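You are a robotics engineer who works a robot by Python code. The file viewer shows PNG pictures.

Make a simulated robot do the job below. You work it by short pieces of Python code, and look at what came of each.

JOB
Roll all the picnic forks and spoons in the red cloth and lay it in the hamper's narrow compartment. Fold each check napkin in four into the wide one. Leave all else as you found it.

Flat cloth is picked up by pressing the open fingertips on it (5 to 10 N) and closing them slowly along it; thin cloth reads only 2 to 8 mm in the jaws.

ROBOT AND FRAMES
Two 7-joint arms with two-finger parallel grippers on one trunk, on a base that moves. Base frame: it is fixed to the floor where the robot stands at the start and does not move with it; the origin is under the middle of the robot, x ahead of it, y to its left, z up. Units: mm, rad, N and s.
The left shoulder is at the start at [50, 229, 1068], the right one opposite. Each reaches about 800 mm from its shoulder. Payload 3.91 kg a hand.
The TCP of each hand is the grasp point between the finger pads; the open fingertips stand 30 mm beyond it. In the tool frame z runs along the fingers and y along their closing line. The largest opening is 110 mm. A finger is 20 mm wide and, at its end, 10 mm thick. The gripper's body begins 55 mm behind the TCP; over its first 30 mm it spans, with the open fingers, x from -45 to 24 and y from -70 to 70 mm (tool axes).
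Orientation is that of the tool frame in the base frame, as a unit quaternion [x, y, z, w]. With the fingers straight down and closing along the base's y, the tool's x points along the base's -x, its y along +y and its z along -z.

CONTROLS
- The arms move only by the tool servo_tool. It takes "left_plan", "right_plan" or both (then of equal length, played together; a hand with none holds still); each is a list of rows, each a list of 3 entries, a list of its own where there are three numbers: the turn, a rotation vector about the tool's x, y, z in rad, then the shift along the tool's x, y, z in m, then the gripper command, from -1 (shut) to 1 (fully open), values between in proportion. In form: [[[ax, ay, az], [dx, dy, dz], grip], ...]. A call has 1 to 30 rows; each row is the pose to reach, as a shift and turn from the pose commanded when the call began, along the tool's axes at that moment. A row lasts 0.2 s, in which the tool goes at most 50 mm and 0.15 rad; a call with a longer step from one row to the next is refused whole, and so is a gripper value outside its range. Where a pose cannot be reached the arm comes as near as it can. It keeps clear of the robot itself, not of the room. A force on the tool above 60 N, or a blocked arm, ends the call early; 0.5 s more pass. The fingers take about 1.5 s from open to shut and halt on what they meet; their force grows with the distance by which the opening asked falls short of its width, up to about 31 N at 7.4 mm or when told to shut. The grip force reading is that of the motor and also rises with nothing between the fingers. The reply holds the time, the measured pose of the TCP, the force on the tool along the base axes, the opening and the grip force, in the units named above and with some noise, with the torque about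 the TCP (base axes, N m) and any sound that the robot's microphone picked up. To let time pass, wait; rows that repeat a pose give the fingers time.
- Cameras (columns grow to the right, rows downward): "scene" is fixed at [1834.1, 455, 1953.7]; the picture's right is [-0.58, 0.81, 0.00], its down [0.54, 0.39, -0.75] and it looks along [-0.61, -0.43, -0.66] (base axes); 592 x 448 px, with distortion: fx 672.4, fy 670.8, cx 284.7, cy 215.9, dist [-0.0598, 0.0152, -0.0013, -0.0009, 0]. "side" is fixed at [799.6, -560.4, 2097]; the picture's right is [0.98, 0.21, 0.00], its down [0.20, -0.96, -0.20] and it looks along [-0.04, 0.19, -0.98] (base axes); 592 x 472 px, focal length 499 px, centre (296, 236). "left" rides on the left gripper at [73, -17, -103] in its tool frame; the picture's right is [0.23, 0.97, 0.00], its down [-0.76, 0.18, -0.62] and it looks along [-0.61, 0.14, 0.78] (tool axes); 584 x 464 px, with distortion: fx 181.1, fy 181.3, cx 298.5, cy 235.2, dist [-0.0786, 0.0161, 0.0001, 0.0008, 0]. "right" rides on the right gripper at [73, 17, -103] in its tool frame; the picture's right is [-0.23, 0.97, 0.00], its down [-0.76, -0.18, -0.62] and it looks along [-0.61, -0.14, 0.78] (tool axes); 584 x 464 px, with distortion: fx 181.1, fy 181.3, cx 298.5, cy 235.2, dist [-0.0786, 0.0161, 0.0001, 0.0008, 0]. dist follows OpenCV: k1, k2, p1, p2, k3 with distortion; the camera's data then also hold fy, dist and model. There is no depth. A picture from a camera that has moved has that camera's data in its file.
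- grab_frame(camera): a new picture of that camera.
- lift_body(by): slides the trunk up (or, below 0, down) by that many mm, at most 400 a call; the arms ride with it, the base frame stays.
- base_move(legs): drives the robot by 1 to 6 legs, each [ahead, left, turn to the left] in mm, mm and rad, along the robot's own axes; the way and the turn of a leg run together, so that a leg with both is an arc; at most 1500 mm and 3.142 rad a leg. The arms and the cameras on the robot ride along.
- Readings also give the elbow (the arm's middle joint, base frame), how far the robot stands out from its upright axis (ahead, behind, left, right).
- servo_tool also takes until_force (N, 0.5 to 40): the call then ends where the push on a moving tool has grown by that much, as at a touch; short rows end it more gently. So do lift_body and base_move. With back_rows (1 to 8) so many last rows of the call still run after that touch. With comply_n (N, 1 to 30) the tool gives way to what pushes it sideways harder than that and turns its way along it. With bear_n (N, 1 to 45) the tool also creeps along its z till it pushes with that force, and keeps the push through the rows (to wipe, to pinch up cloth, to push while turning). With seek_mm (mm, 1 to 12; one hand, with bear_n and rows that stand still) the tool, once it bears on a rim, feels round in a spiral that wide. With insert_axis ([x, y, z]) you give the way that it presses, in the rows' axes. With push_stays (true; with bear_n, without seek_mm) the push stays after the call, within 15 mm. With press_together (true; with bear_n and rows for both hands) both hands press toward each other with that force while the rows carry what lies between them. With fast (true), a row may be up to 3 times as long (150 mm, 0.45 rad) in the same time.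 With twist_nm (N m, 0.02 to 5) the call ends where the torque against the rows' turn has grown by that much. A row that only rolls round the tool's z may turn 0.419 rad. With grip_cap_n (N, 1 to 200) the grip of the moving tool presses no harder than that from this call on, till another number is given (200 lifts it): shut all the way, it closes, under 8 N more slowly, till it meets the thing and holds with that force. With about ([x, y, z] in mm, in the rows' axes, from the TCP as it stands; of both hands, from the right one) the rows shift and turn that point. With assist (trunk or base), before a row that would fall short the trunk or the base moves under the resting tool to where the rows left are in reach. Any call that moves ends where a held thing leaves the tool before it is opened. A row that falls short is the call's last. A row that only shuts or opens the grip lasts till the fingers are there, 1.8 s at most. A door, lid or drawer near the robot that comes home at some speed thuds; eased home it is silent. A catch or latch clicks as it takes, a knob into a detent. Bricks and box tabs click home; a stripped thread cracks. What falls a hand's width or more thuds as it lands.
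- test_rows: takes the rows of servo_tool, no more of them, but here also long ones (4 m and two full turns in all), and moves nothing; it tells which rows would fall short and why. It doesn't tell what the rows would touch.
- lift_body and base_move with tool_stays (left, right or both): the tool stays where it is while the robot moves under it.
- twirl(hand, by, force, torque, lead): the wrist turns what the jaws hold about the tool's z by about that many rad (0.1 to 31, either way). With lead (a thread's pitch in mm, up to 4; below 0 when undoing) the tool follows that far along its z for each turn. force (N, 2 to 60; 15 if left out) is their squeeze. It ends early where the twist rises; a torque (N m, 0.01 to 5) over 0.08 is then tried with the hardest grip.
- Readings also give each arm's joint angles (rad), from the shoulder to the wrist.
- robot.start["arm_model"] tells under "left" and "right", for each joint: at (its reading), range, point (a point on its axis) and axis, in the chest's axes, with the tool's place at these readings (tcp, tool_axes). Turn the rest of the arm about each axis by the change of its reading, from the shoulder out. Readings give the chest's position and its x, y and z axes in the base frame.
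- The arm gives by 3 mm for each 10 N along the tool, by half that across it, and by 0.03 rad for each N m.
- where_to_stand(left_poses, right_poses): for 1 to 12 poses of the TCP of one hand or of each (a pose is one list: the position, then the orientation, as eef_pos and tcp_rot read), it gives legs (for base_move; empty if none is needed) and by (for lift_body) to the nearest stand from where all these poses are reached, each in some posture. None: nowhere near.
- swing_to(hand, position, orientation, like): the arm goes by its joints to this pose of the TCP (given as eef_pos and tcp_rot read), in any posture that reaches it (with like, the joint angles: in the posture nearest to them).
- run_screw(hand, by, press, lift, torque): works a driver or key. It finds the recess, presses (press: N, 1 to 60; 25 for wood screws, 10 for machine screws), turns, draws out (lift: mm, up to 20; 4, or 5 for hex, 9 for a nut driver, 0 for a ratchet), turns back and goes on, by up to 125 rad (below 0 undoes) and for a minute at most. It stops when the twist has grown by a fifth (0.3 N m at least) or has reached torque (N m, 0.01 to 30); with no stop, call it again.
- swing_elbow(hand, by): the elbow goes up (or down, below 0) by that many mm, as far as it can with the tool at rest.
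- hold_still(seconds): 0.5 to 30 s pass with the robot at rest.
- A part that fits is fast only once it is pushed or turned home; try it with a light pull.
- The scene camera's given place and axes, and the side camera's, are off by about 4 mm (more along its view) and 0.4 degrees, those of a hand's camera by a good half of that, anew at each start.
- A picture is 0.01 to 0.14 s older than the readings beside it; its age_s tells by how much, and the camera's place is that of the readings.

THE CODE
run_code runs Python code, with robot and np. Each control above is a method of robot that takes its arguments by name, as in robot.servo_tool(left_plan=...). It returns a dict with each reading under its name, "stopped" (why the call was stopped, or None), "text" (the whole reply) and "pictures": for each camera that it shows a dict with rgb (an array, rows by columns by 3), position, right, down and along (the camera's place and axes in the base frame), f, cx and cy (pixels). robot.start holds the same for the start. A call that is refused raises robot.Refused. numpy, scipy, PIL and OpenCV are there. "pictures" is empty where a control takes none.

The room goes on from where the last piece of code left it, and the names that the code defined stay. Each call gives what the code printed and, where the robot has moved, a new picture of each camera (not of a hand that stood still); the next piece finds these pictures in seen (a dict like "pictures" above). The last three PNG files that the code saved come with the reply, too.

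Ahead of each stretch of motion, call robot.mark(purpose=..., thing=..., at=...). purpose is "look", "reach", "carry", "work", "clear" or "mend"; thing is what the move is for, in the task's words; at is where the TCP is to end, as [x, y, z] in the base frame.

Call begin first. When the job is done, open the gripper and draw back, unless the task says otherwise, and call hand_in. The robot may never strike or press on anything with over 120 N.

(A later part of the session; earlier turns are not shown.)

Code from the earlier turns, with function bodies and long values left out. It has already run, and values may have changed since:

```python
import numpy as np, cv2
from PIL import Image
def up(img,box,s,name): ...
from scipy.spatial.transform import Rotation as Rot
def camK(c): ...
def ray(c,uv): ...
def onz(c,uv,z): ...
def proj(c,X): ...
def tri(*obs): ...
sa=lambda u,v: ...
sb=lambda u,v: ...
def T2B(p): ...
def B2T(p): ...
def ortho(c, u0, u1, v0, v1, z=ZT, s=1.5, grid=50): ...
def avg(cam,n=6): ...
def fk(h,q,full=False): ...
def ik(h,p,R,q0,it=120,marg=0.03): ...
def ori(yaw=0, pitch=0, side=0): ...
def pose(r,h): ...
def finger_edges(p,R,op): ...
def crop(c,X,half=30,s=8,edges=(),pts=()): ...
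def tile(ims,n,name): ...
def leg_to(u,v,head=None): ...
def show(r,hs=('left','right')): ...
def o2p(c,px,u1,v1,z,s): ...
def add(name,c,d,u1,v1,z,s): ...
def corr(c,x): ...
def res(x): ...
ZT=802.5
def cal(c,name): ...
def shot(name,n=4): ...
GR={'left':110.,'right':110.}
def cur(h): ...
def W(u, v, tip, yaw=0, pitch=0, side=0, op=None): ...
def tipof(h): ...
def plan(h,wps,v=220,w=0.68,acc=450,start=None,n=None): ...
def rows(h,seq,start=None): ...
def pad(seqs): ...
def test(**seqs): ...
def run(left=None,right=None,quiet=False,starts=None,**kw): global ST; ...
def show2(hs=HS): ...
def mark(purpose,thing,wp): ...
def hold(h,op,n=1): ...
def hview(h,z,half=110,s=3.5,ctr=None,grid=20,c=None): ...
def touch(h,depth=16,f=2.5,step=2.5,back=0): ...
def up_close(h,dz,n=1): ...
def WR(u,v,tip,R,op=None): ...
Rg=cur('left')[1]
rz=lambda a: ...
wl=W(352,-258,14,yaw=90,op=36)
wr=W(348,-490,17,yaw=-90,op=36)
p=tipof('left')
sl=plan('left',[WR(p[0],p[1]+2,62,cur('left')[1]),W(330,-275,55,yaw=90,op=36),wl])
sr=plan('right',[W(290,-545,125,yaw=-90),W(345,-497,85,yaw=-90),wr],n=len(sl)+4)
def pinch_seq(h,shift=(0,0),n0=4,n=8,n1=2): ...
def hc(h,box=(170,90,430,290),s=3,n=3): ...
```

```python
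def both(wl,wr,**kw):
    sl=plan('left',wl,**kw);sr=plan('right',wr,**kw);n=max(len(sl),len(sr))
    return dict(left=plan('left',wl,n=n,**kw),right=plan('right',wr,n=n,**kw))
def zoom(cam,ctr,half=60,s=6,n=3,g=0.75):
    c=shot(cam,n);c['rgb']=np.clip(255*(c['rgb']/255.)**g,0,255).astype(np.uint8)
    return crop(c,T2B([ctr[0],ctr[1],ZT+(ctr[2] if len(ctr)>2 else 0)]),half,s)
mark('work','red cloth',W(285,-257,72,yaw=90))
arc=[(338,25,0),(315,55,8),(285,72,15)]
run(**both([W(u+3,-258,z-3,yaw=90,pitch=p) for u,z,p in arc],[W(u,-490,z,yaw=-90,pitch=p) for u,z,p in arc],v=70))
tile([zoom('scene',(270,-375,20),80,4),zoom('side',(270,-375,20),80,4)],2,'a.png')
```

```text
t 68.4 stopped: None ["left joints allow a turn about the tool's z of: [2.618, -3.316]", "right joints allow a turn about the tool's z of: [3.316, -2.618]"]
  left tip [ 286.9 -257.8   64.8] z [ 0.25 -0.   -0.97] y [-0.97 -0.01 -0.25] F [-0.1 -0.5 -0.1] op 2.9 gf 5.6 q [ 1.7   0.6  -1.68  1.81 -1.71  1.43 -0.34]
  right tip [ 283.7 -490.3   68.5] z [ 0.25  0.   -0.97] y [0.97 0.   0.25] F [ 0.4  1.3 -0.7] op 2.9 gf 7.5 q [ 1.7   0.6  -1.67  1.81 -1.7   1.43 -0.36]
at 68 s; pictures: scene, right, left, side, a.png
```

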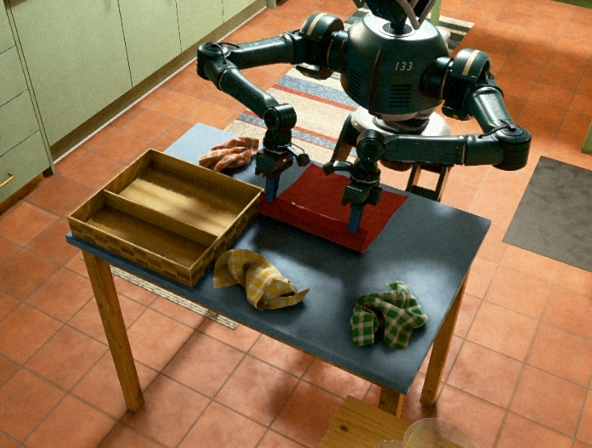

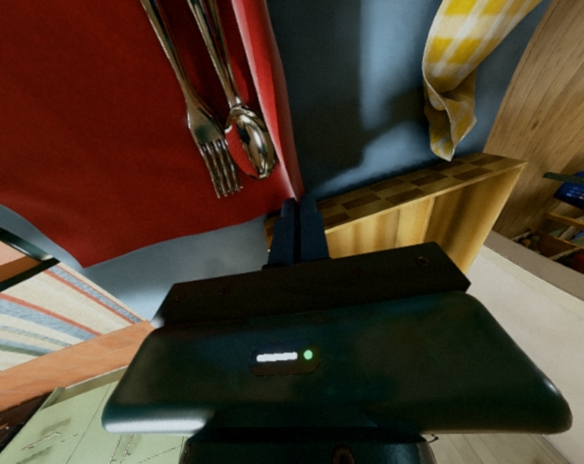

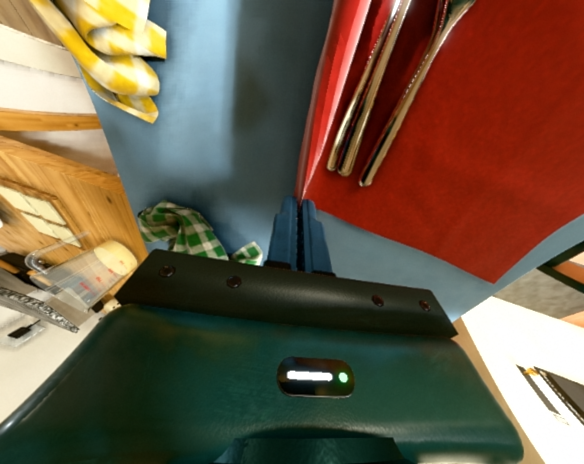

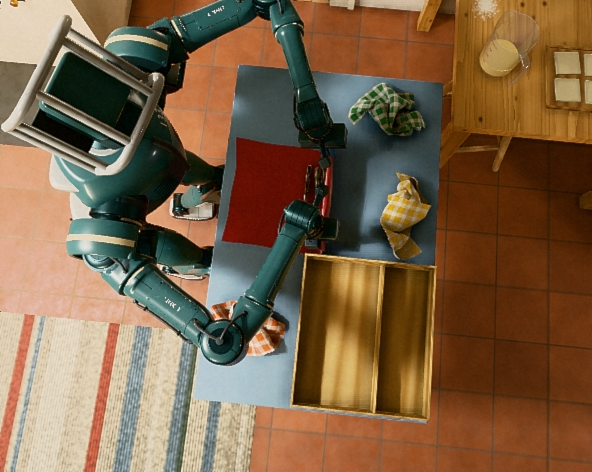

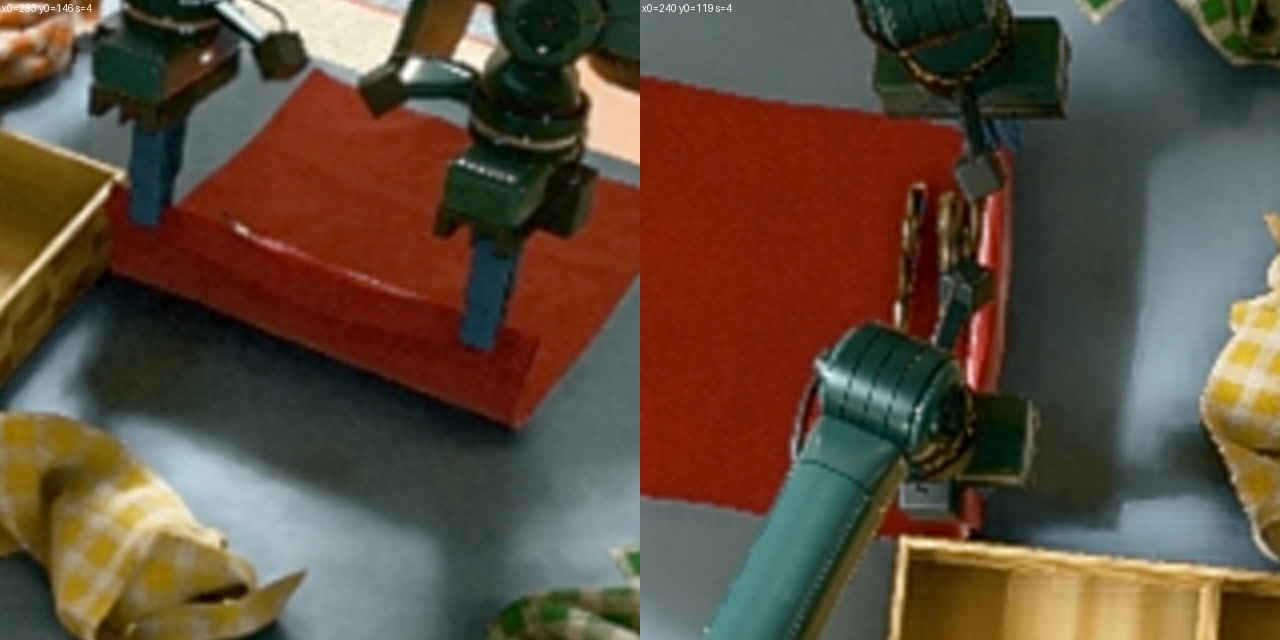

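```python
mark('work','red cloth',W(205,-258,16,yaw=90,pitch=40))
m=both([W(255,-258,62,yaw=90,pitch=25),W(222,-258,40,yaw=90,pitch=35),W(205,-258,18,yaw=90,pitch=40)],
       [W(255,-490,66,yaw=-90,pitch=25),W(226,-490,50,yaw=-90,pitch=35),W(210,-490,33,yaw=-90,pitch=40)],v=70)
test(**m);run(**m)
tile([zoom('scene',(230,-375,20),80,4),zoom('side',(230,-375,20),80,4)],2,'a.png')
```

```text
9 rows: every row is in reach
t 70.7 stopped: None ["left joints allow a turn about the tool's z of: [3.84, -3.316]", "right joints allow a turn about the tool's z of: [3.491, -3.84]"]
  left tip [ 205.9 -258.2   17.1] z [ 0.64 -0.   -0.77] y [-0.77  0.01 -0.64] F [ 0.5 -1.1  0.5] op 2.9 gf 5.6 q [ 1.59  0.67 -1.9   2.38 -2.48  1.51  0.27]
  right tip [ 210.1 -490.2   32.1] z [ 0.65  0.   -0.76] y [0.76 0.   0.65] F [ 0.6  1.5 -0.3] op 2.9 gf 7.7 q [ 1.62  0.68 -1.87  2.38 -2.44  1.5   0.24]
at 71 s; pictures: scene, right, left, side, a.png
```

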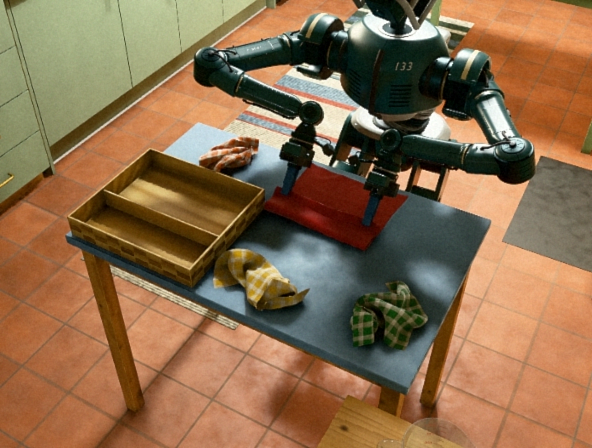

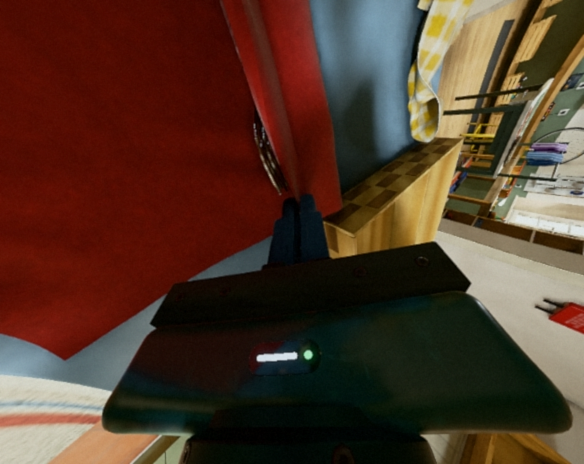

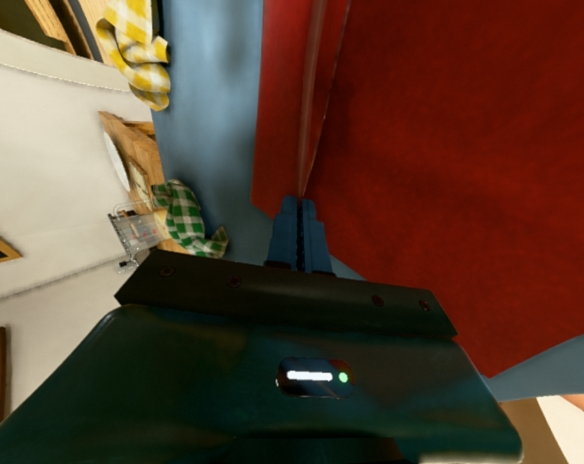

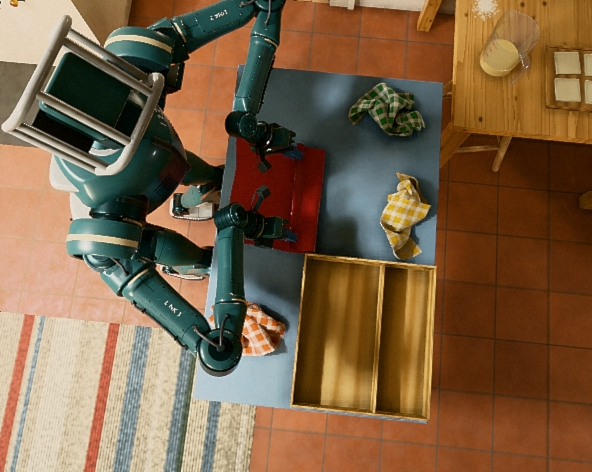

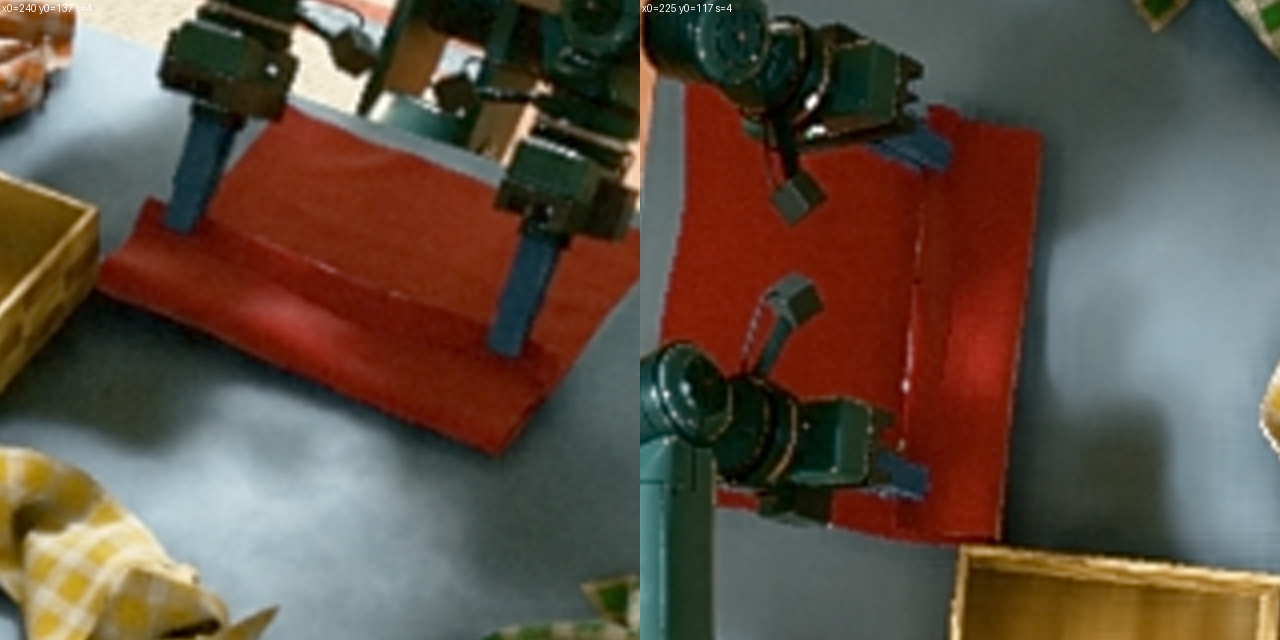

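```python
def gam(c,g=0.7):
    c=dict(c);c['rgb']=np.clip(255*(c['rgb']/255.)**g,0,255).astype(np.uint8);return c
S=shot('side',6);C=shot('scene',6)
tile([ortho(gam(S),0,330,-560,-200,z=ZT+10,s=2,grid=20),ortho(gam(C),0,330,-560,-200,z=ZT+10,s=2,grid=20),hc('left',(150,0,430,260),2.5),hc('right',(150,0,430,260),2.5)],2,'a.png')
```

```text
at 71 s; pictures: a.png
```

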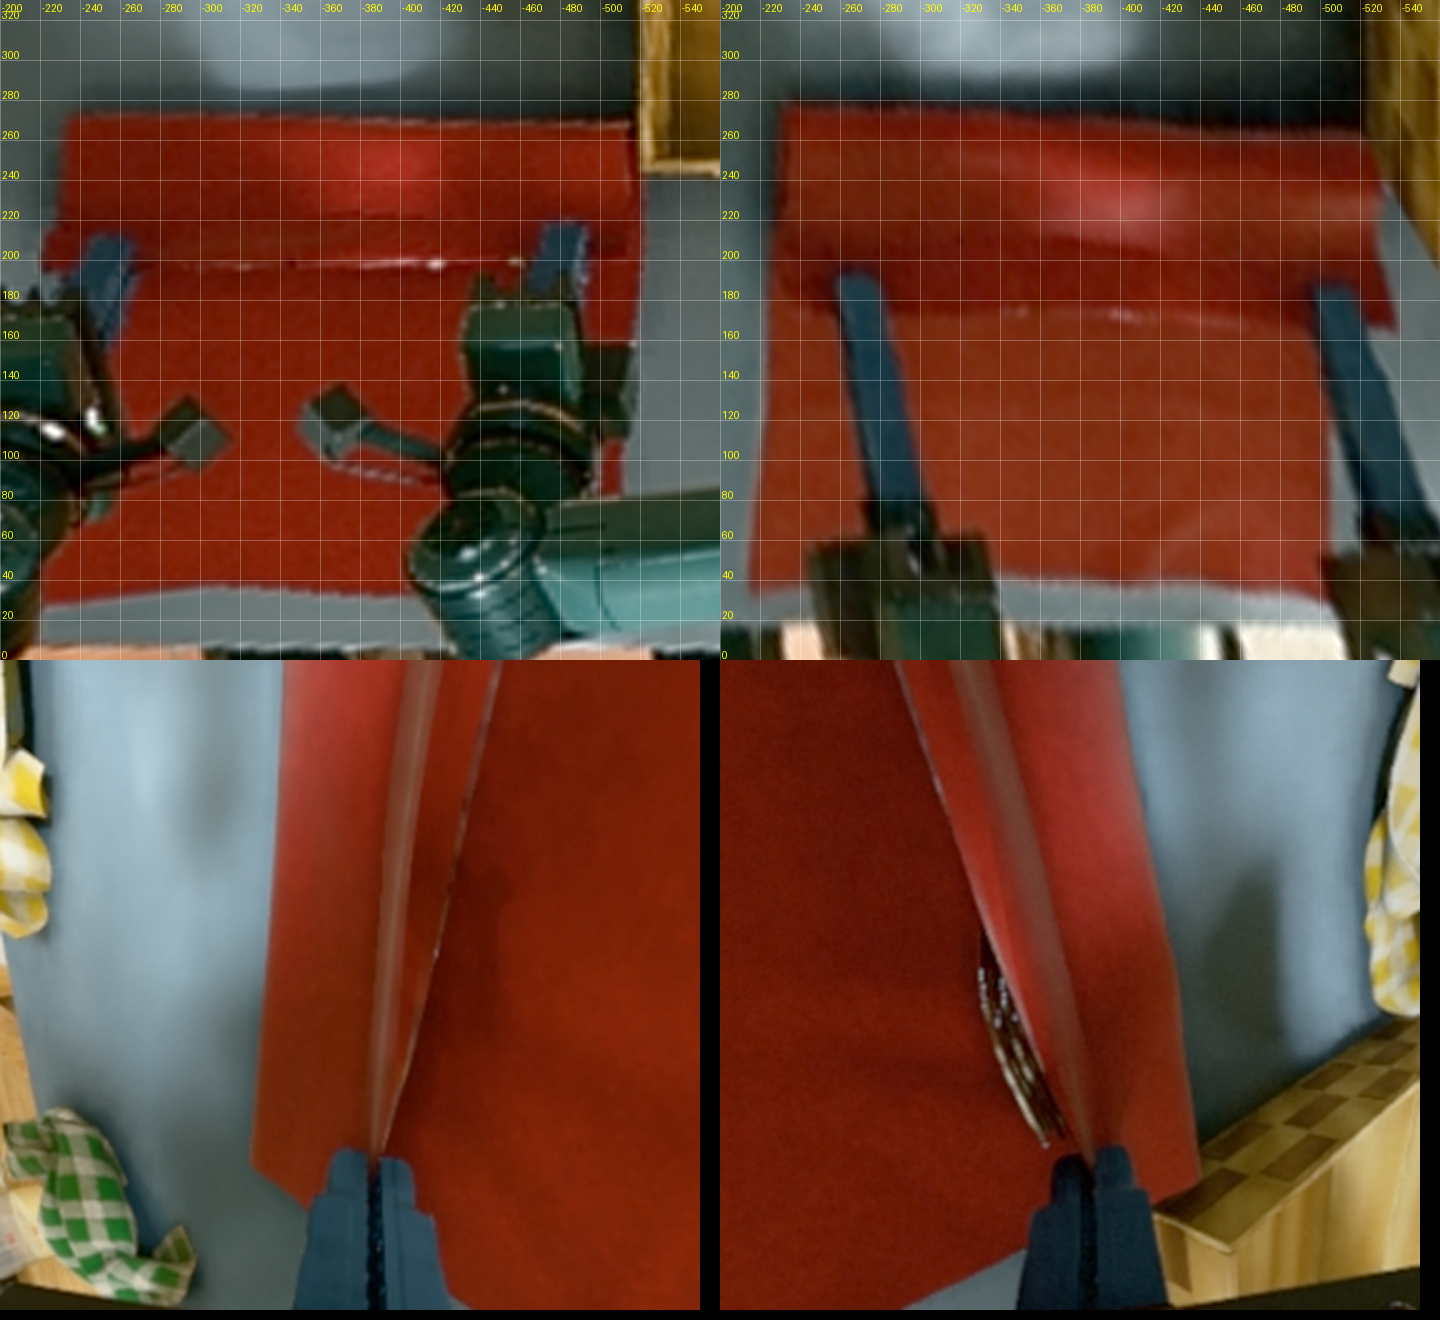

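```python
run(**both([W(196,-258,13,yaw=90,pitch=40)],[W(198,-490,22,yaw=-90,pitch=40)],v=40),quiet=True)
run(left=hold('left',14),right=hold('right',14),quiet=True)
wl=W(235,-372,62,yaw=90,op=84);wr=W(130,-640,130,yaw=-40,pitch=10,op=40)
mark('reach','red cloth',wl)
sr=plan('right',[W(172,-492,45,yaw=-90,pitch=38,op=16),W(160,-530,100,yaw=-80,pitch=28),wr],v=180)
sl=plan('left',[W(172,-258,36,yaw=90,pitch=38,op=16),W(180,-270,75,yaw=90,pitch=28,op=40),W(225,-345,85,yaw=90,pitch=8,op=80),wl],v=130)
test(left=sl,right=sr);run(left=sl,right=sr)
S=shot('side',6);C=shot('scene',6)
tile([ortho(gam(S),0,330,-560,-200,z=ZT+10,s=2,grid=20),ortho(gam(C),0,330,-560,-200,z=ZT+10,s=2,grid=20),hc('left',(150,0,430,260),2.5),hc('right',(300,0,580,260),2.5)],2,'a.png')
```

```text
11 rows: every row is in reach
t 75.4 stopped: None ["left joints allow a turn about the tool's z of: [2.618, -3.665]", "right joints allow a turn about the tool's z of: [4.363, -1.571]"]
  left tip [ 234.6 -372.8   62.4] z [ 0.  0. -1.] y [-1. -0. -0.] F [ 0.1 -0.1 -0.1] op 82.9 gf 0.1 q [ 1.64  0.26 -1.59  1.59 -1.51  1.57 -0.23]
  right tip [ 130.5 -639.9  129.9] z [ 0.17  0.   -0.99] y [0.63 0.77 0.11] F [ 0.   0.3 -0.2] op 38.5 gf 0.1 q [ 1.93  1.28 -1.61  2.35 -1.43  1.63 -1.38]
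at 75 s; pictures: scene, right, left, side, a.png
```

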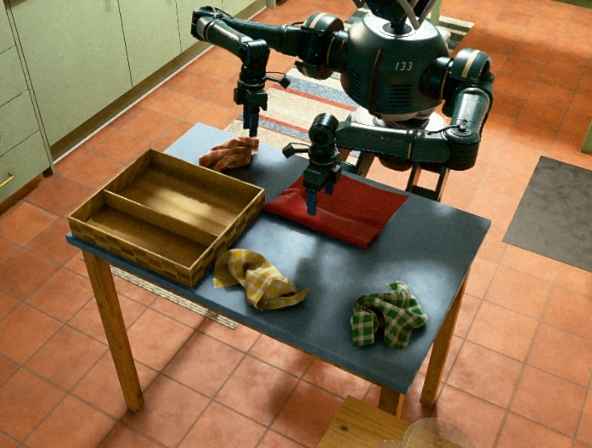

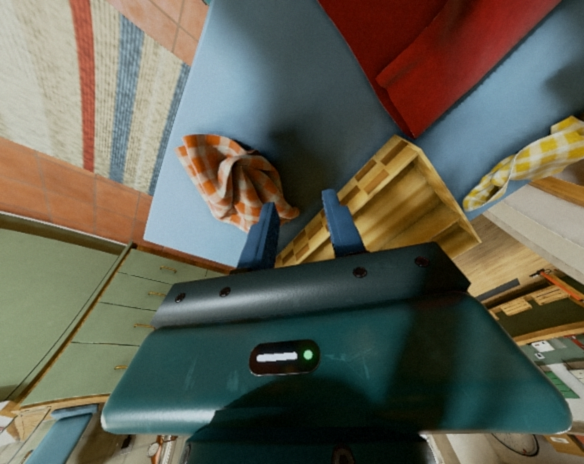

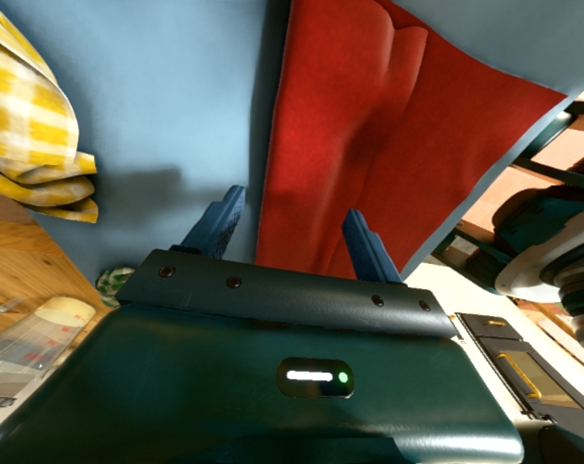

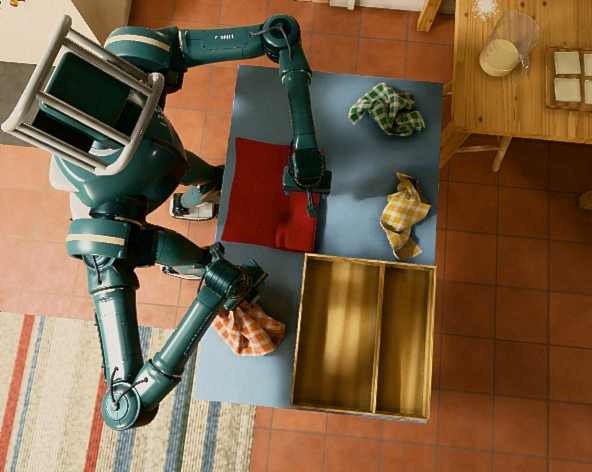

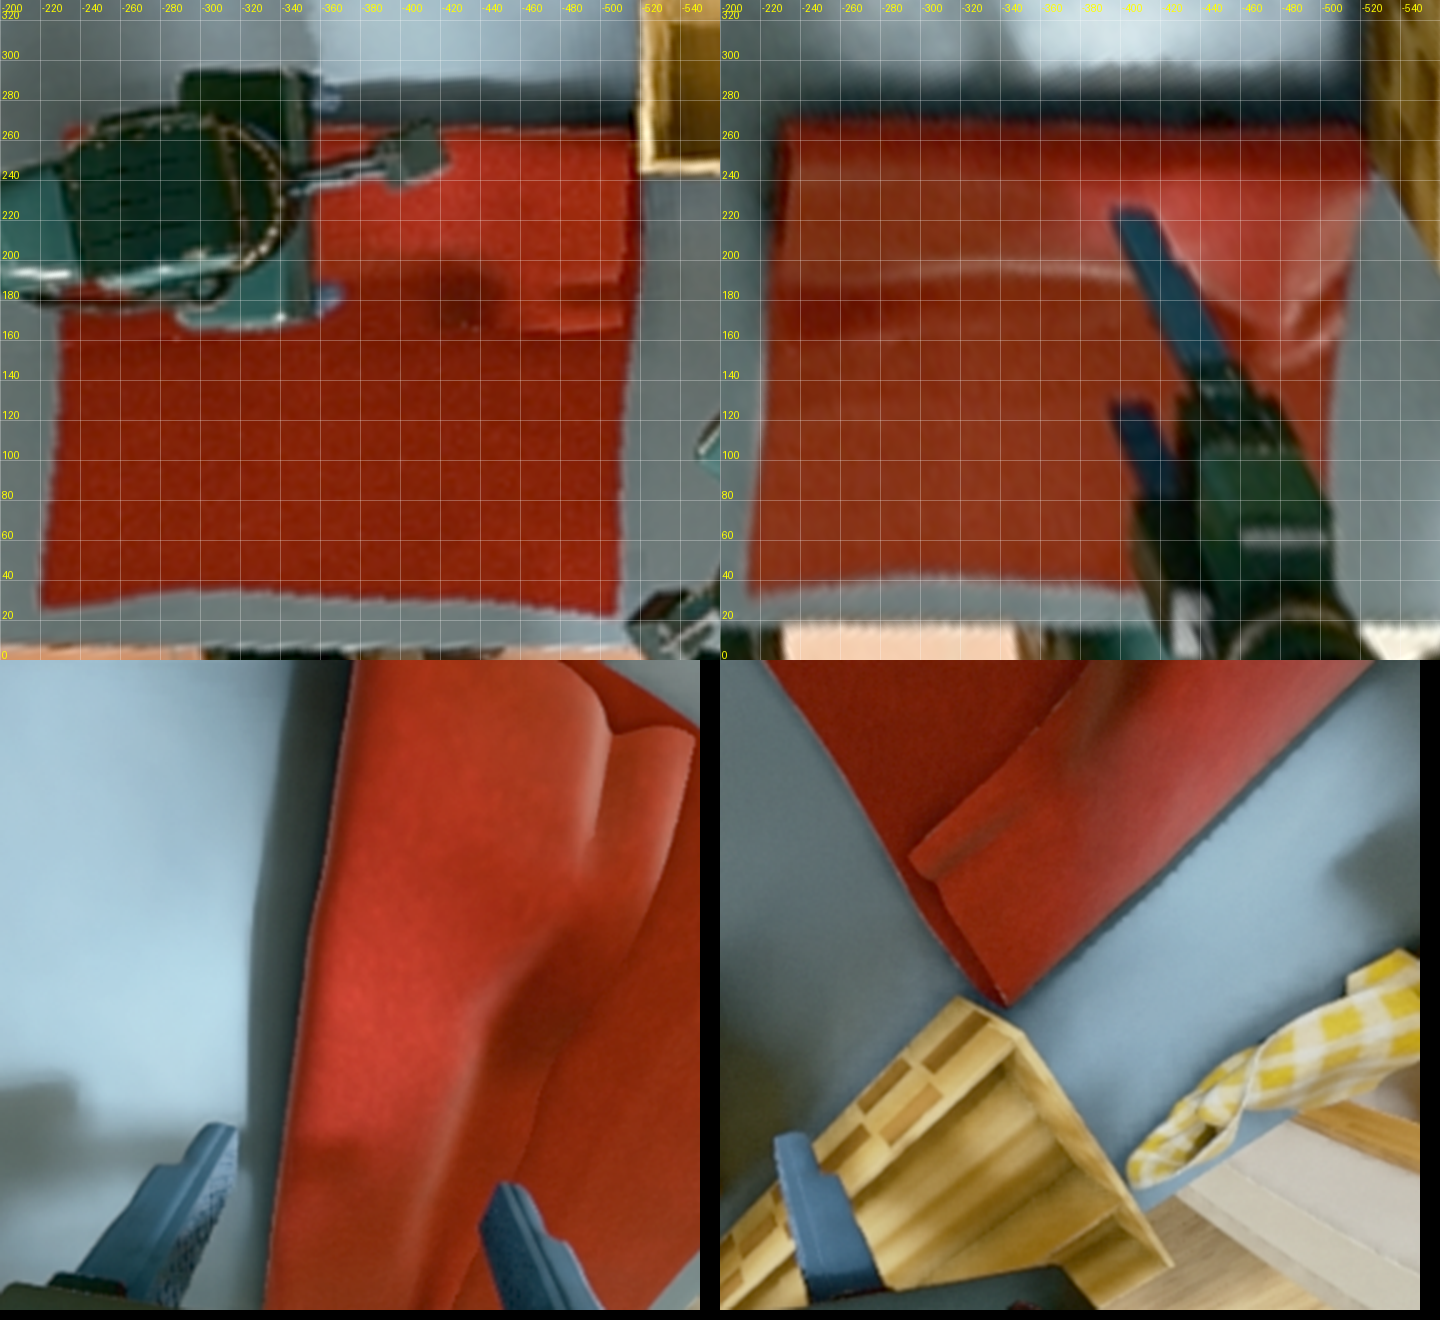

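```python
for u in(240,280,320):
  for pt in(65,80):
    r=robot.test_rows(left_plan=rows('left',[W(235,-372,3,yaw=90,op=30),W(u,-365,35,yaw=90,pitch=pt/2,op=30),W(u,-365,35,yaw=90,pitch=pt,op=30)]));print(u,pt,r['text'])
for u in(240,280):
    r=robot.test_rows(left_plan=rows('left',[W(u,-365,10,yaw=90,pitch=-25,op=30)]));print(u,-25,r['text'])
mark('reach','red cloth',W(228,-372,4,yaw=90))
run(left=plan('left',[W(229,-372,35,yaw=90,op=102),W(228,-372,4,yaw=90,op=102)],v=80))
tile([hview('left',10,half=150,s=2.5),hc('left',(150,0,430,260),2.5)],2,'a.png')
```

```text
240 65 every row is in reach
240 80 every row is in reach
280 65 every row is in reach
280 80 every row is in reach
320 65 every row is in reach
320 80 every row is in reach
240 -25 every row is in reach
280 -25 every row is in reach
t 76.8 stopped: None ["left joints allow a turn about the tool's z of: [2.793, -3.142]"]
  left tip [ 228.4 -372.     3.4] z [ 0. -0. -1.] y [-1.  0. -0.] F [ 0.3 -0.3  0.1] op 102.2 gf 0.0 q [ 1.55  0.26 -1.66  1.61 -1.6   1.48 -0.22]
at 77 s; pictures: scene, left, side, a.png
```

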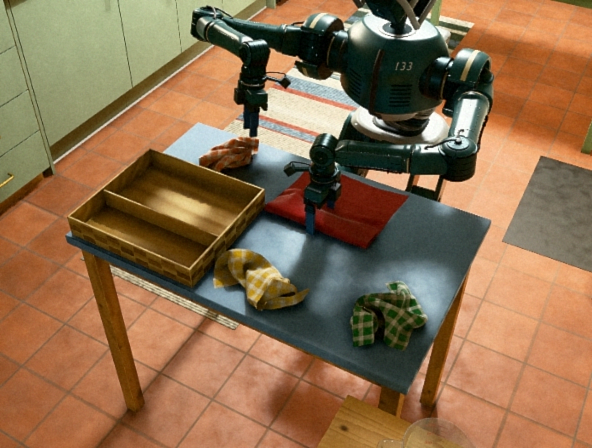

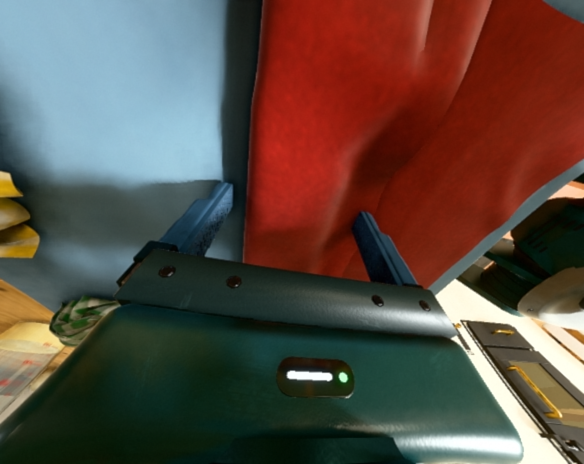

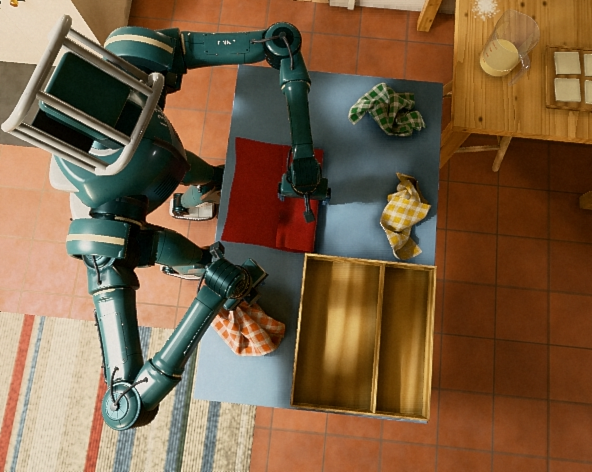

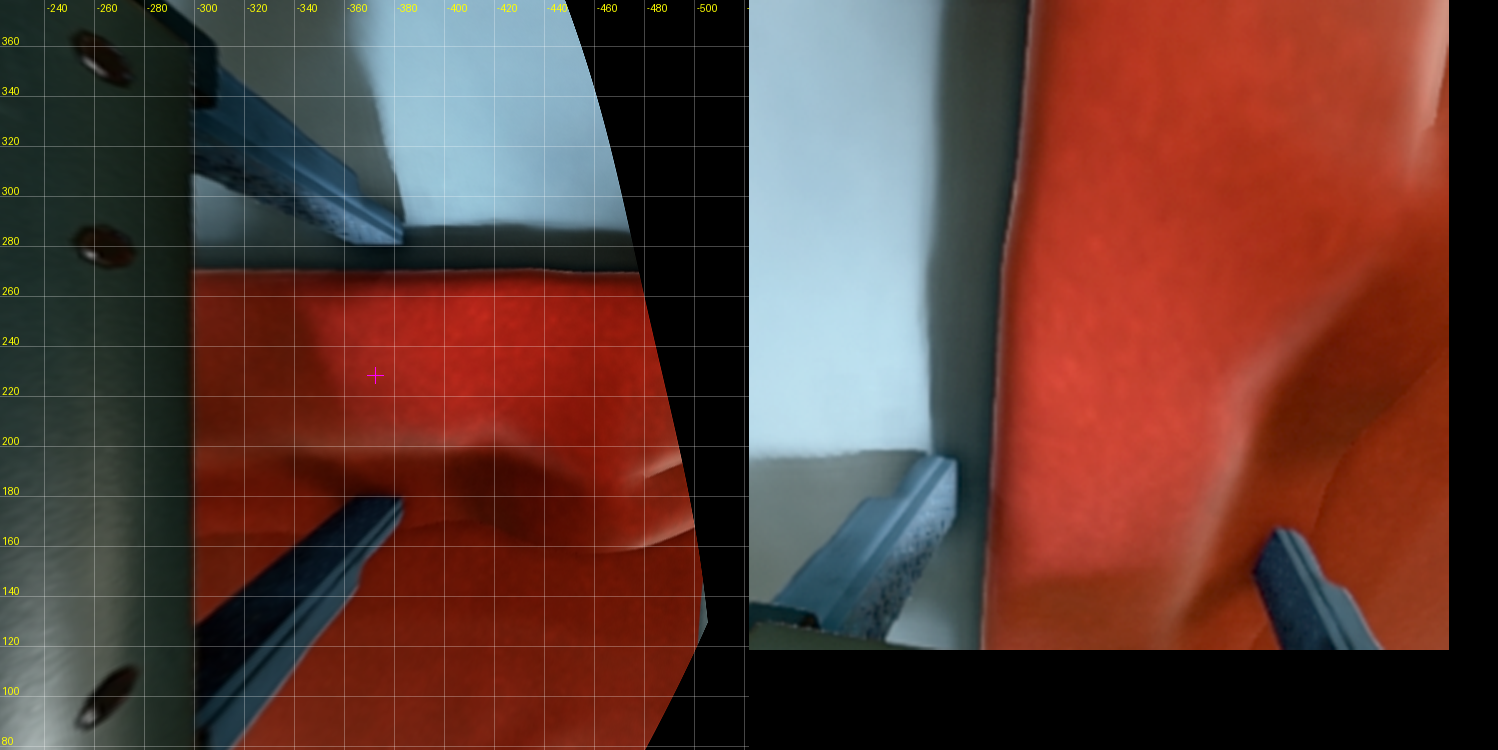

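```python
mark('work','red cloth',W(234,-372,3,yaw=90))
p,R=cur('left')
seq=[(p+np.array([6,0,-0.5])*(i+1)/9,R,102-(102-22)*(i+1)/9) for i in range(9)]+[(p+[6,0,-0.5],R,10.),(p+[6,0,-0.5],R,0.),(p+[6,0,-0.5],R,0.)]
run(left=seq,grip_cap_n=12)
def look(ctr=(230,-375,20),name='a.png'):
    tile([zoom('scene',ctr,80,4),zoom('side',ctr,80,4),hc('left',(150,0,430,260),2.28),hc('right',(300,0,580,260),2.28)],2,name)
look()
```

```text
t 83.4 stopped: None ["left joints allow a turn about the tool's z of: [2.618, -3.142]"]
  left tip [ 233.7 -372.3    4. ] z [-0. -0. -1.] y [-1.    0.01  0.  ] F [-0.3  0.   2.1] op 17.4 gf 11.4 q [ 1.54  0.26 -1.65  1.58 -1.59  1.48 -0.25]
at 88 s; pictures: scene, left, side, a.png
```

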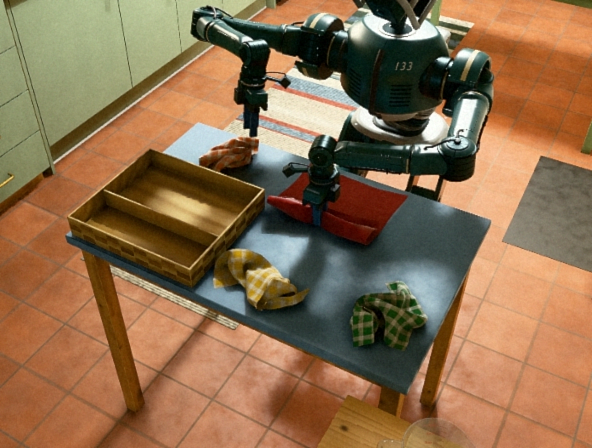

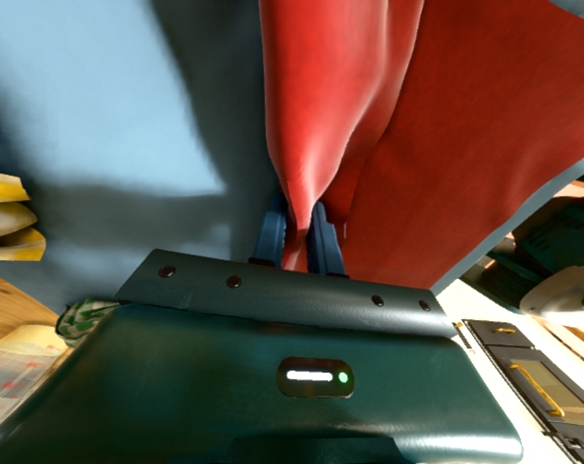

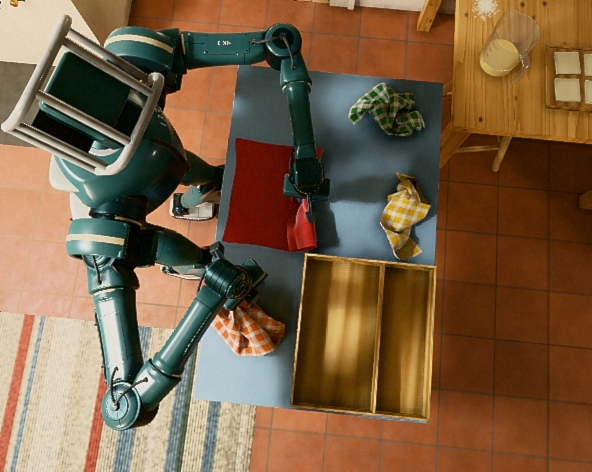

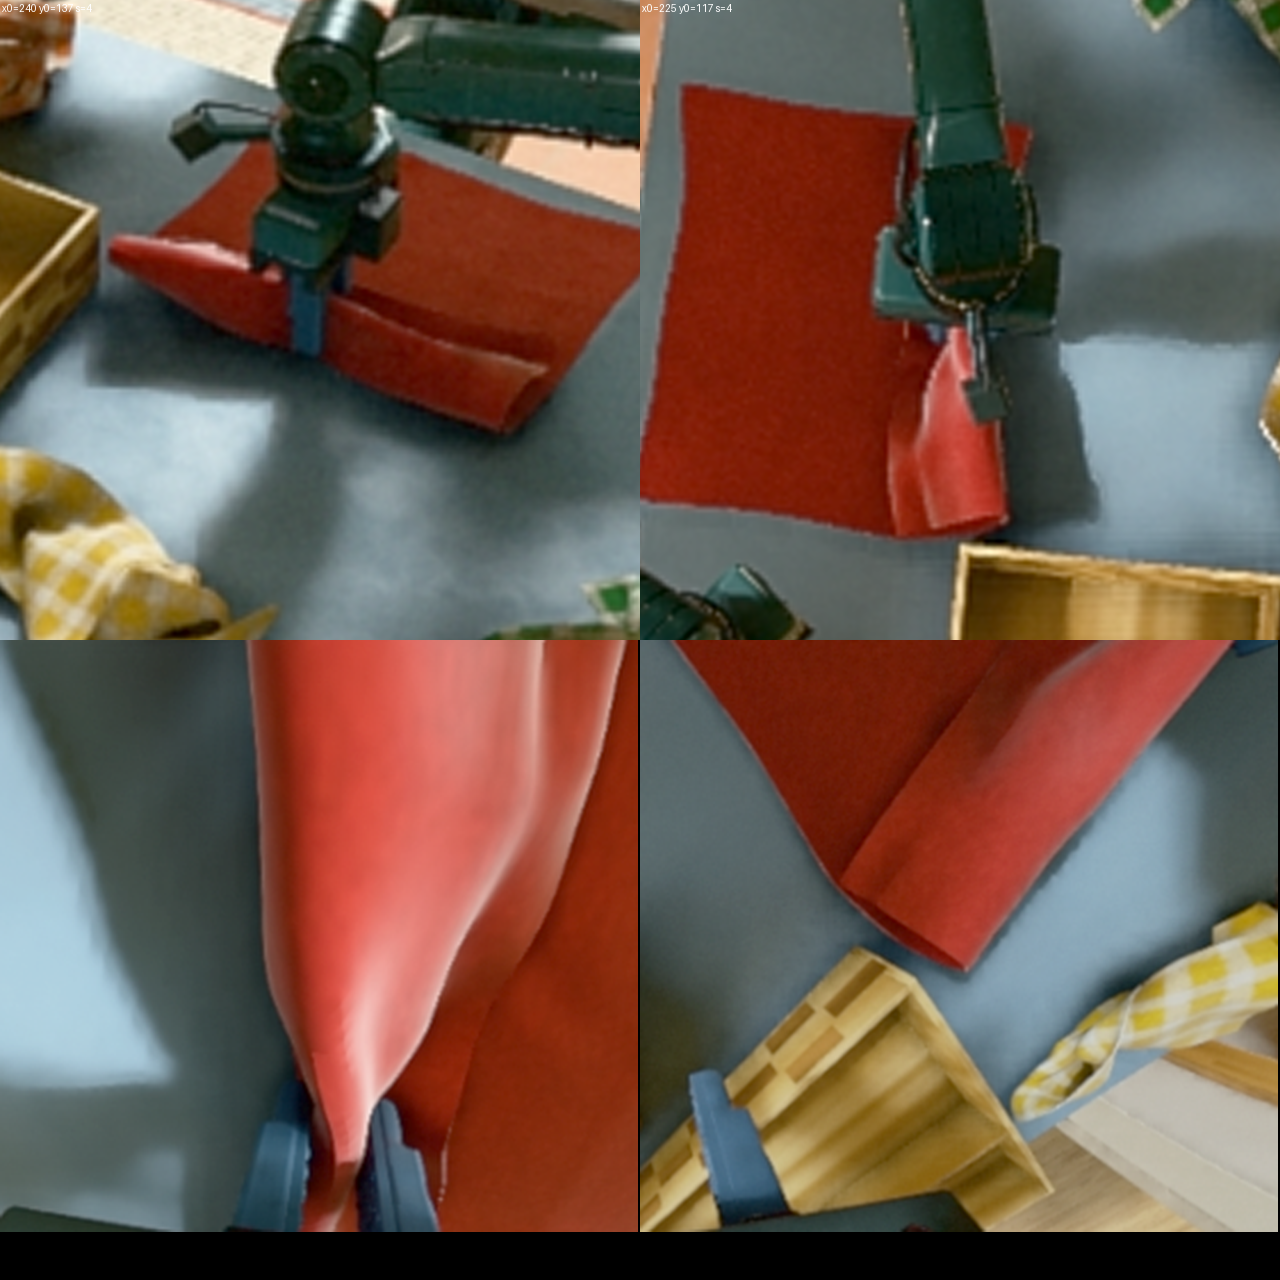

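```python
wl=W(280,-366,25,yaw=90,pitch=62)
mark('work','red cloth',wl)
run(left=plan('left',[W(243,-370,22,yaw=90,pitch=15),W(265,-367,32,yaw=90,pitch=45),wl],v=150,w=0.55))
look((250,-375,20))
```

```text
t 91.0 stopped: None ["left joints allow a turn about the tool's z of: [4.189, -2.618]"]
  left tip [ 280.6 -365.4   24.5] z [ 0.88  0.01 -0.47] y [-0.47  0.   -0.88] F [-0.2  0.4  0. ] op 5.2 gf 12.8 q [ 1.59  0.19 -2.06  2.02 -2.78  1.61  0.52]
at 91 s; pictures: scene, left, side, a.png
```

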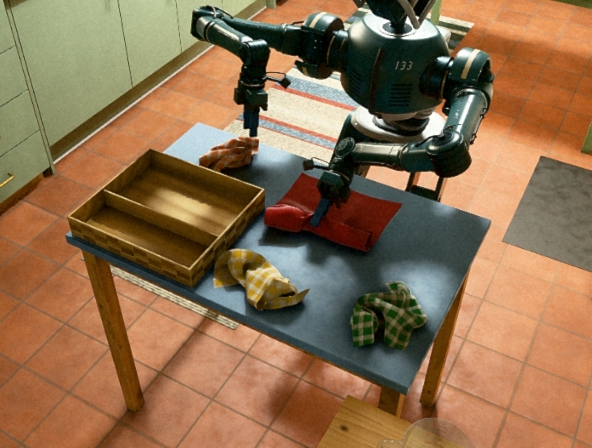

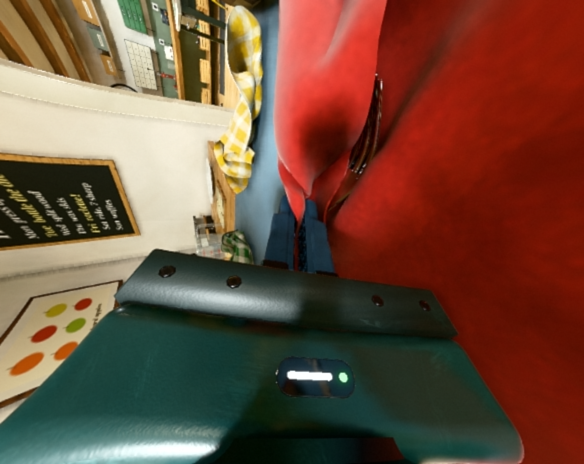

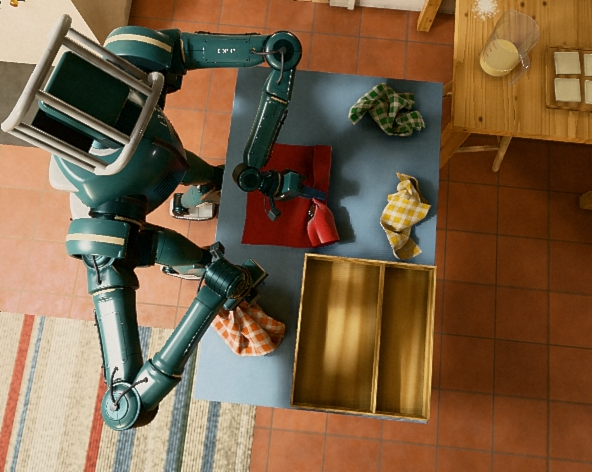

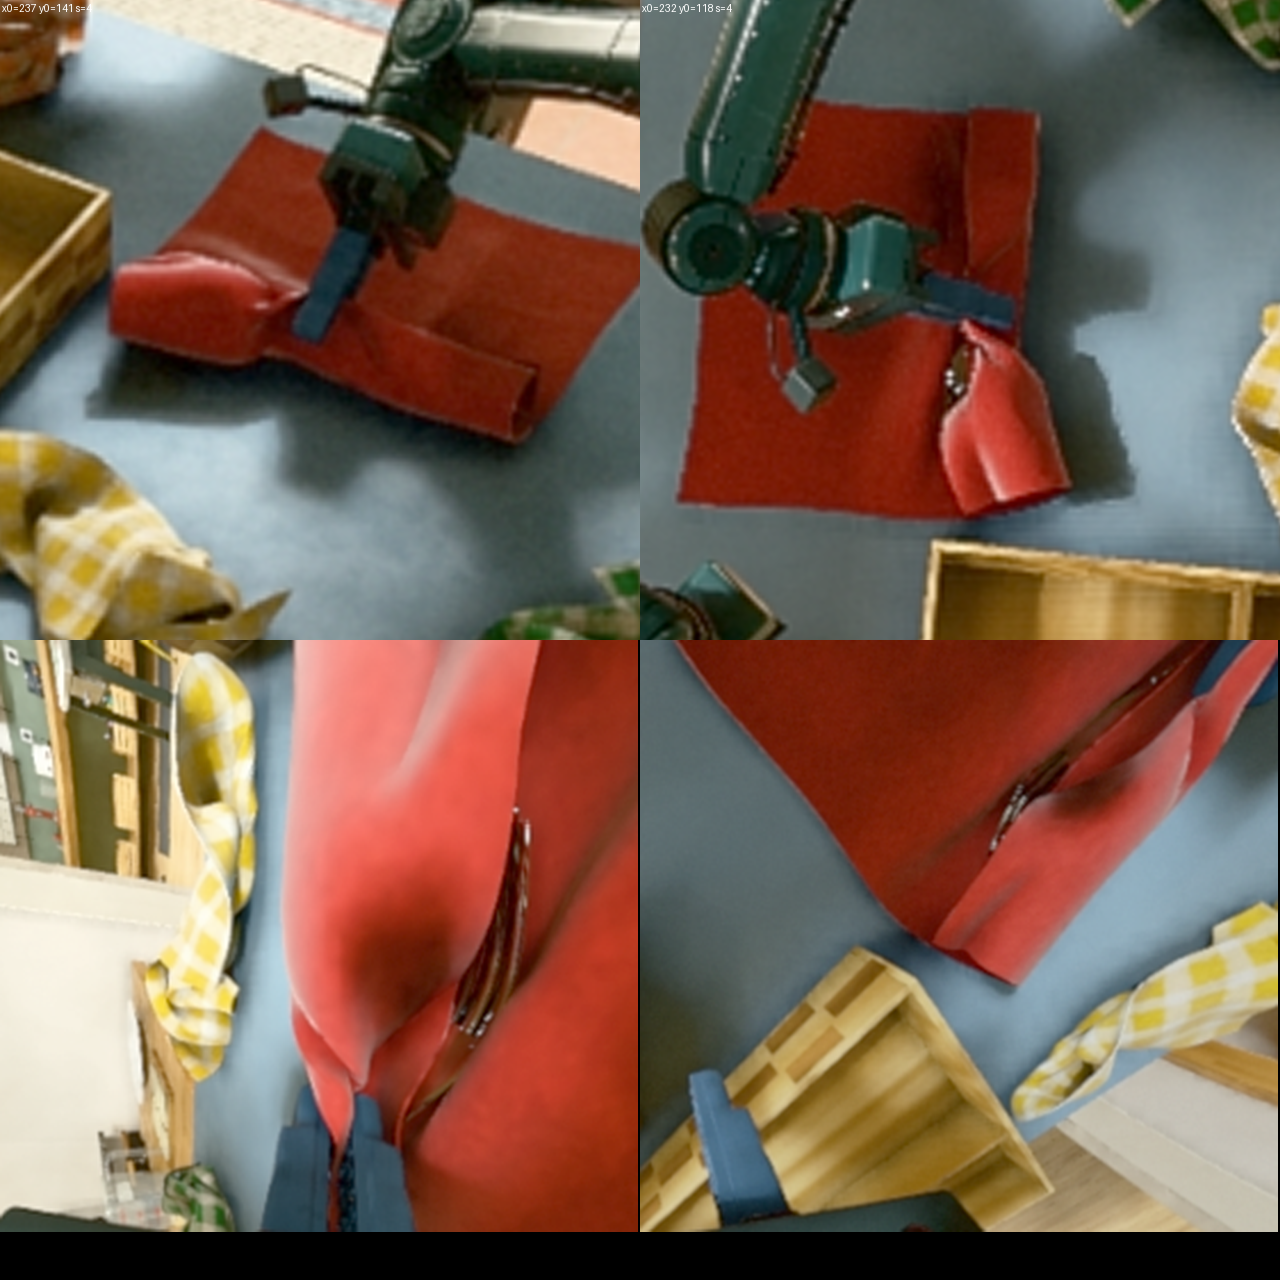

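```python
S=shot('side',8);C=shot('scene',8);Rr=shot('right',6);Ll=shot('left',6)
tile([ortho(gam(S),40,370,-560,-200,z=ZT+10,s=2,grid=20),ortho(gam(C),40,370,-560,-200,z=ZT+10,s=2,grid=20),ortho(gam(Rr,.5),40,370,-560,-200,z=ZT+10,s=2,grid=20),ortho(gam(Ll,.6),40,370,-560,-200,z=ZT+8,s=2,grid=20)],2,'a.png')
tile([hc('left',(200,0,480,300),2.6),hc('right',(380,0,584,180),4)],2,'b.png')
```

```text
at 91 s; pictures: a.png, b.png
```

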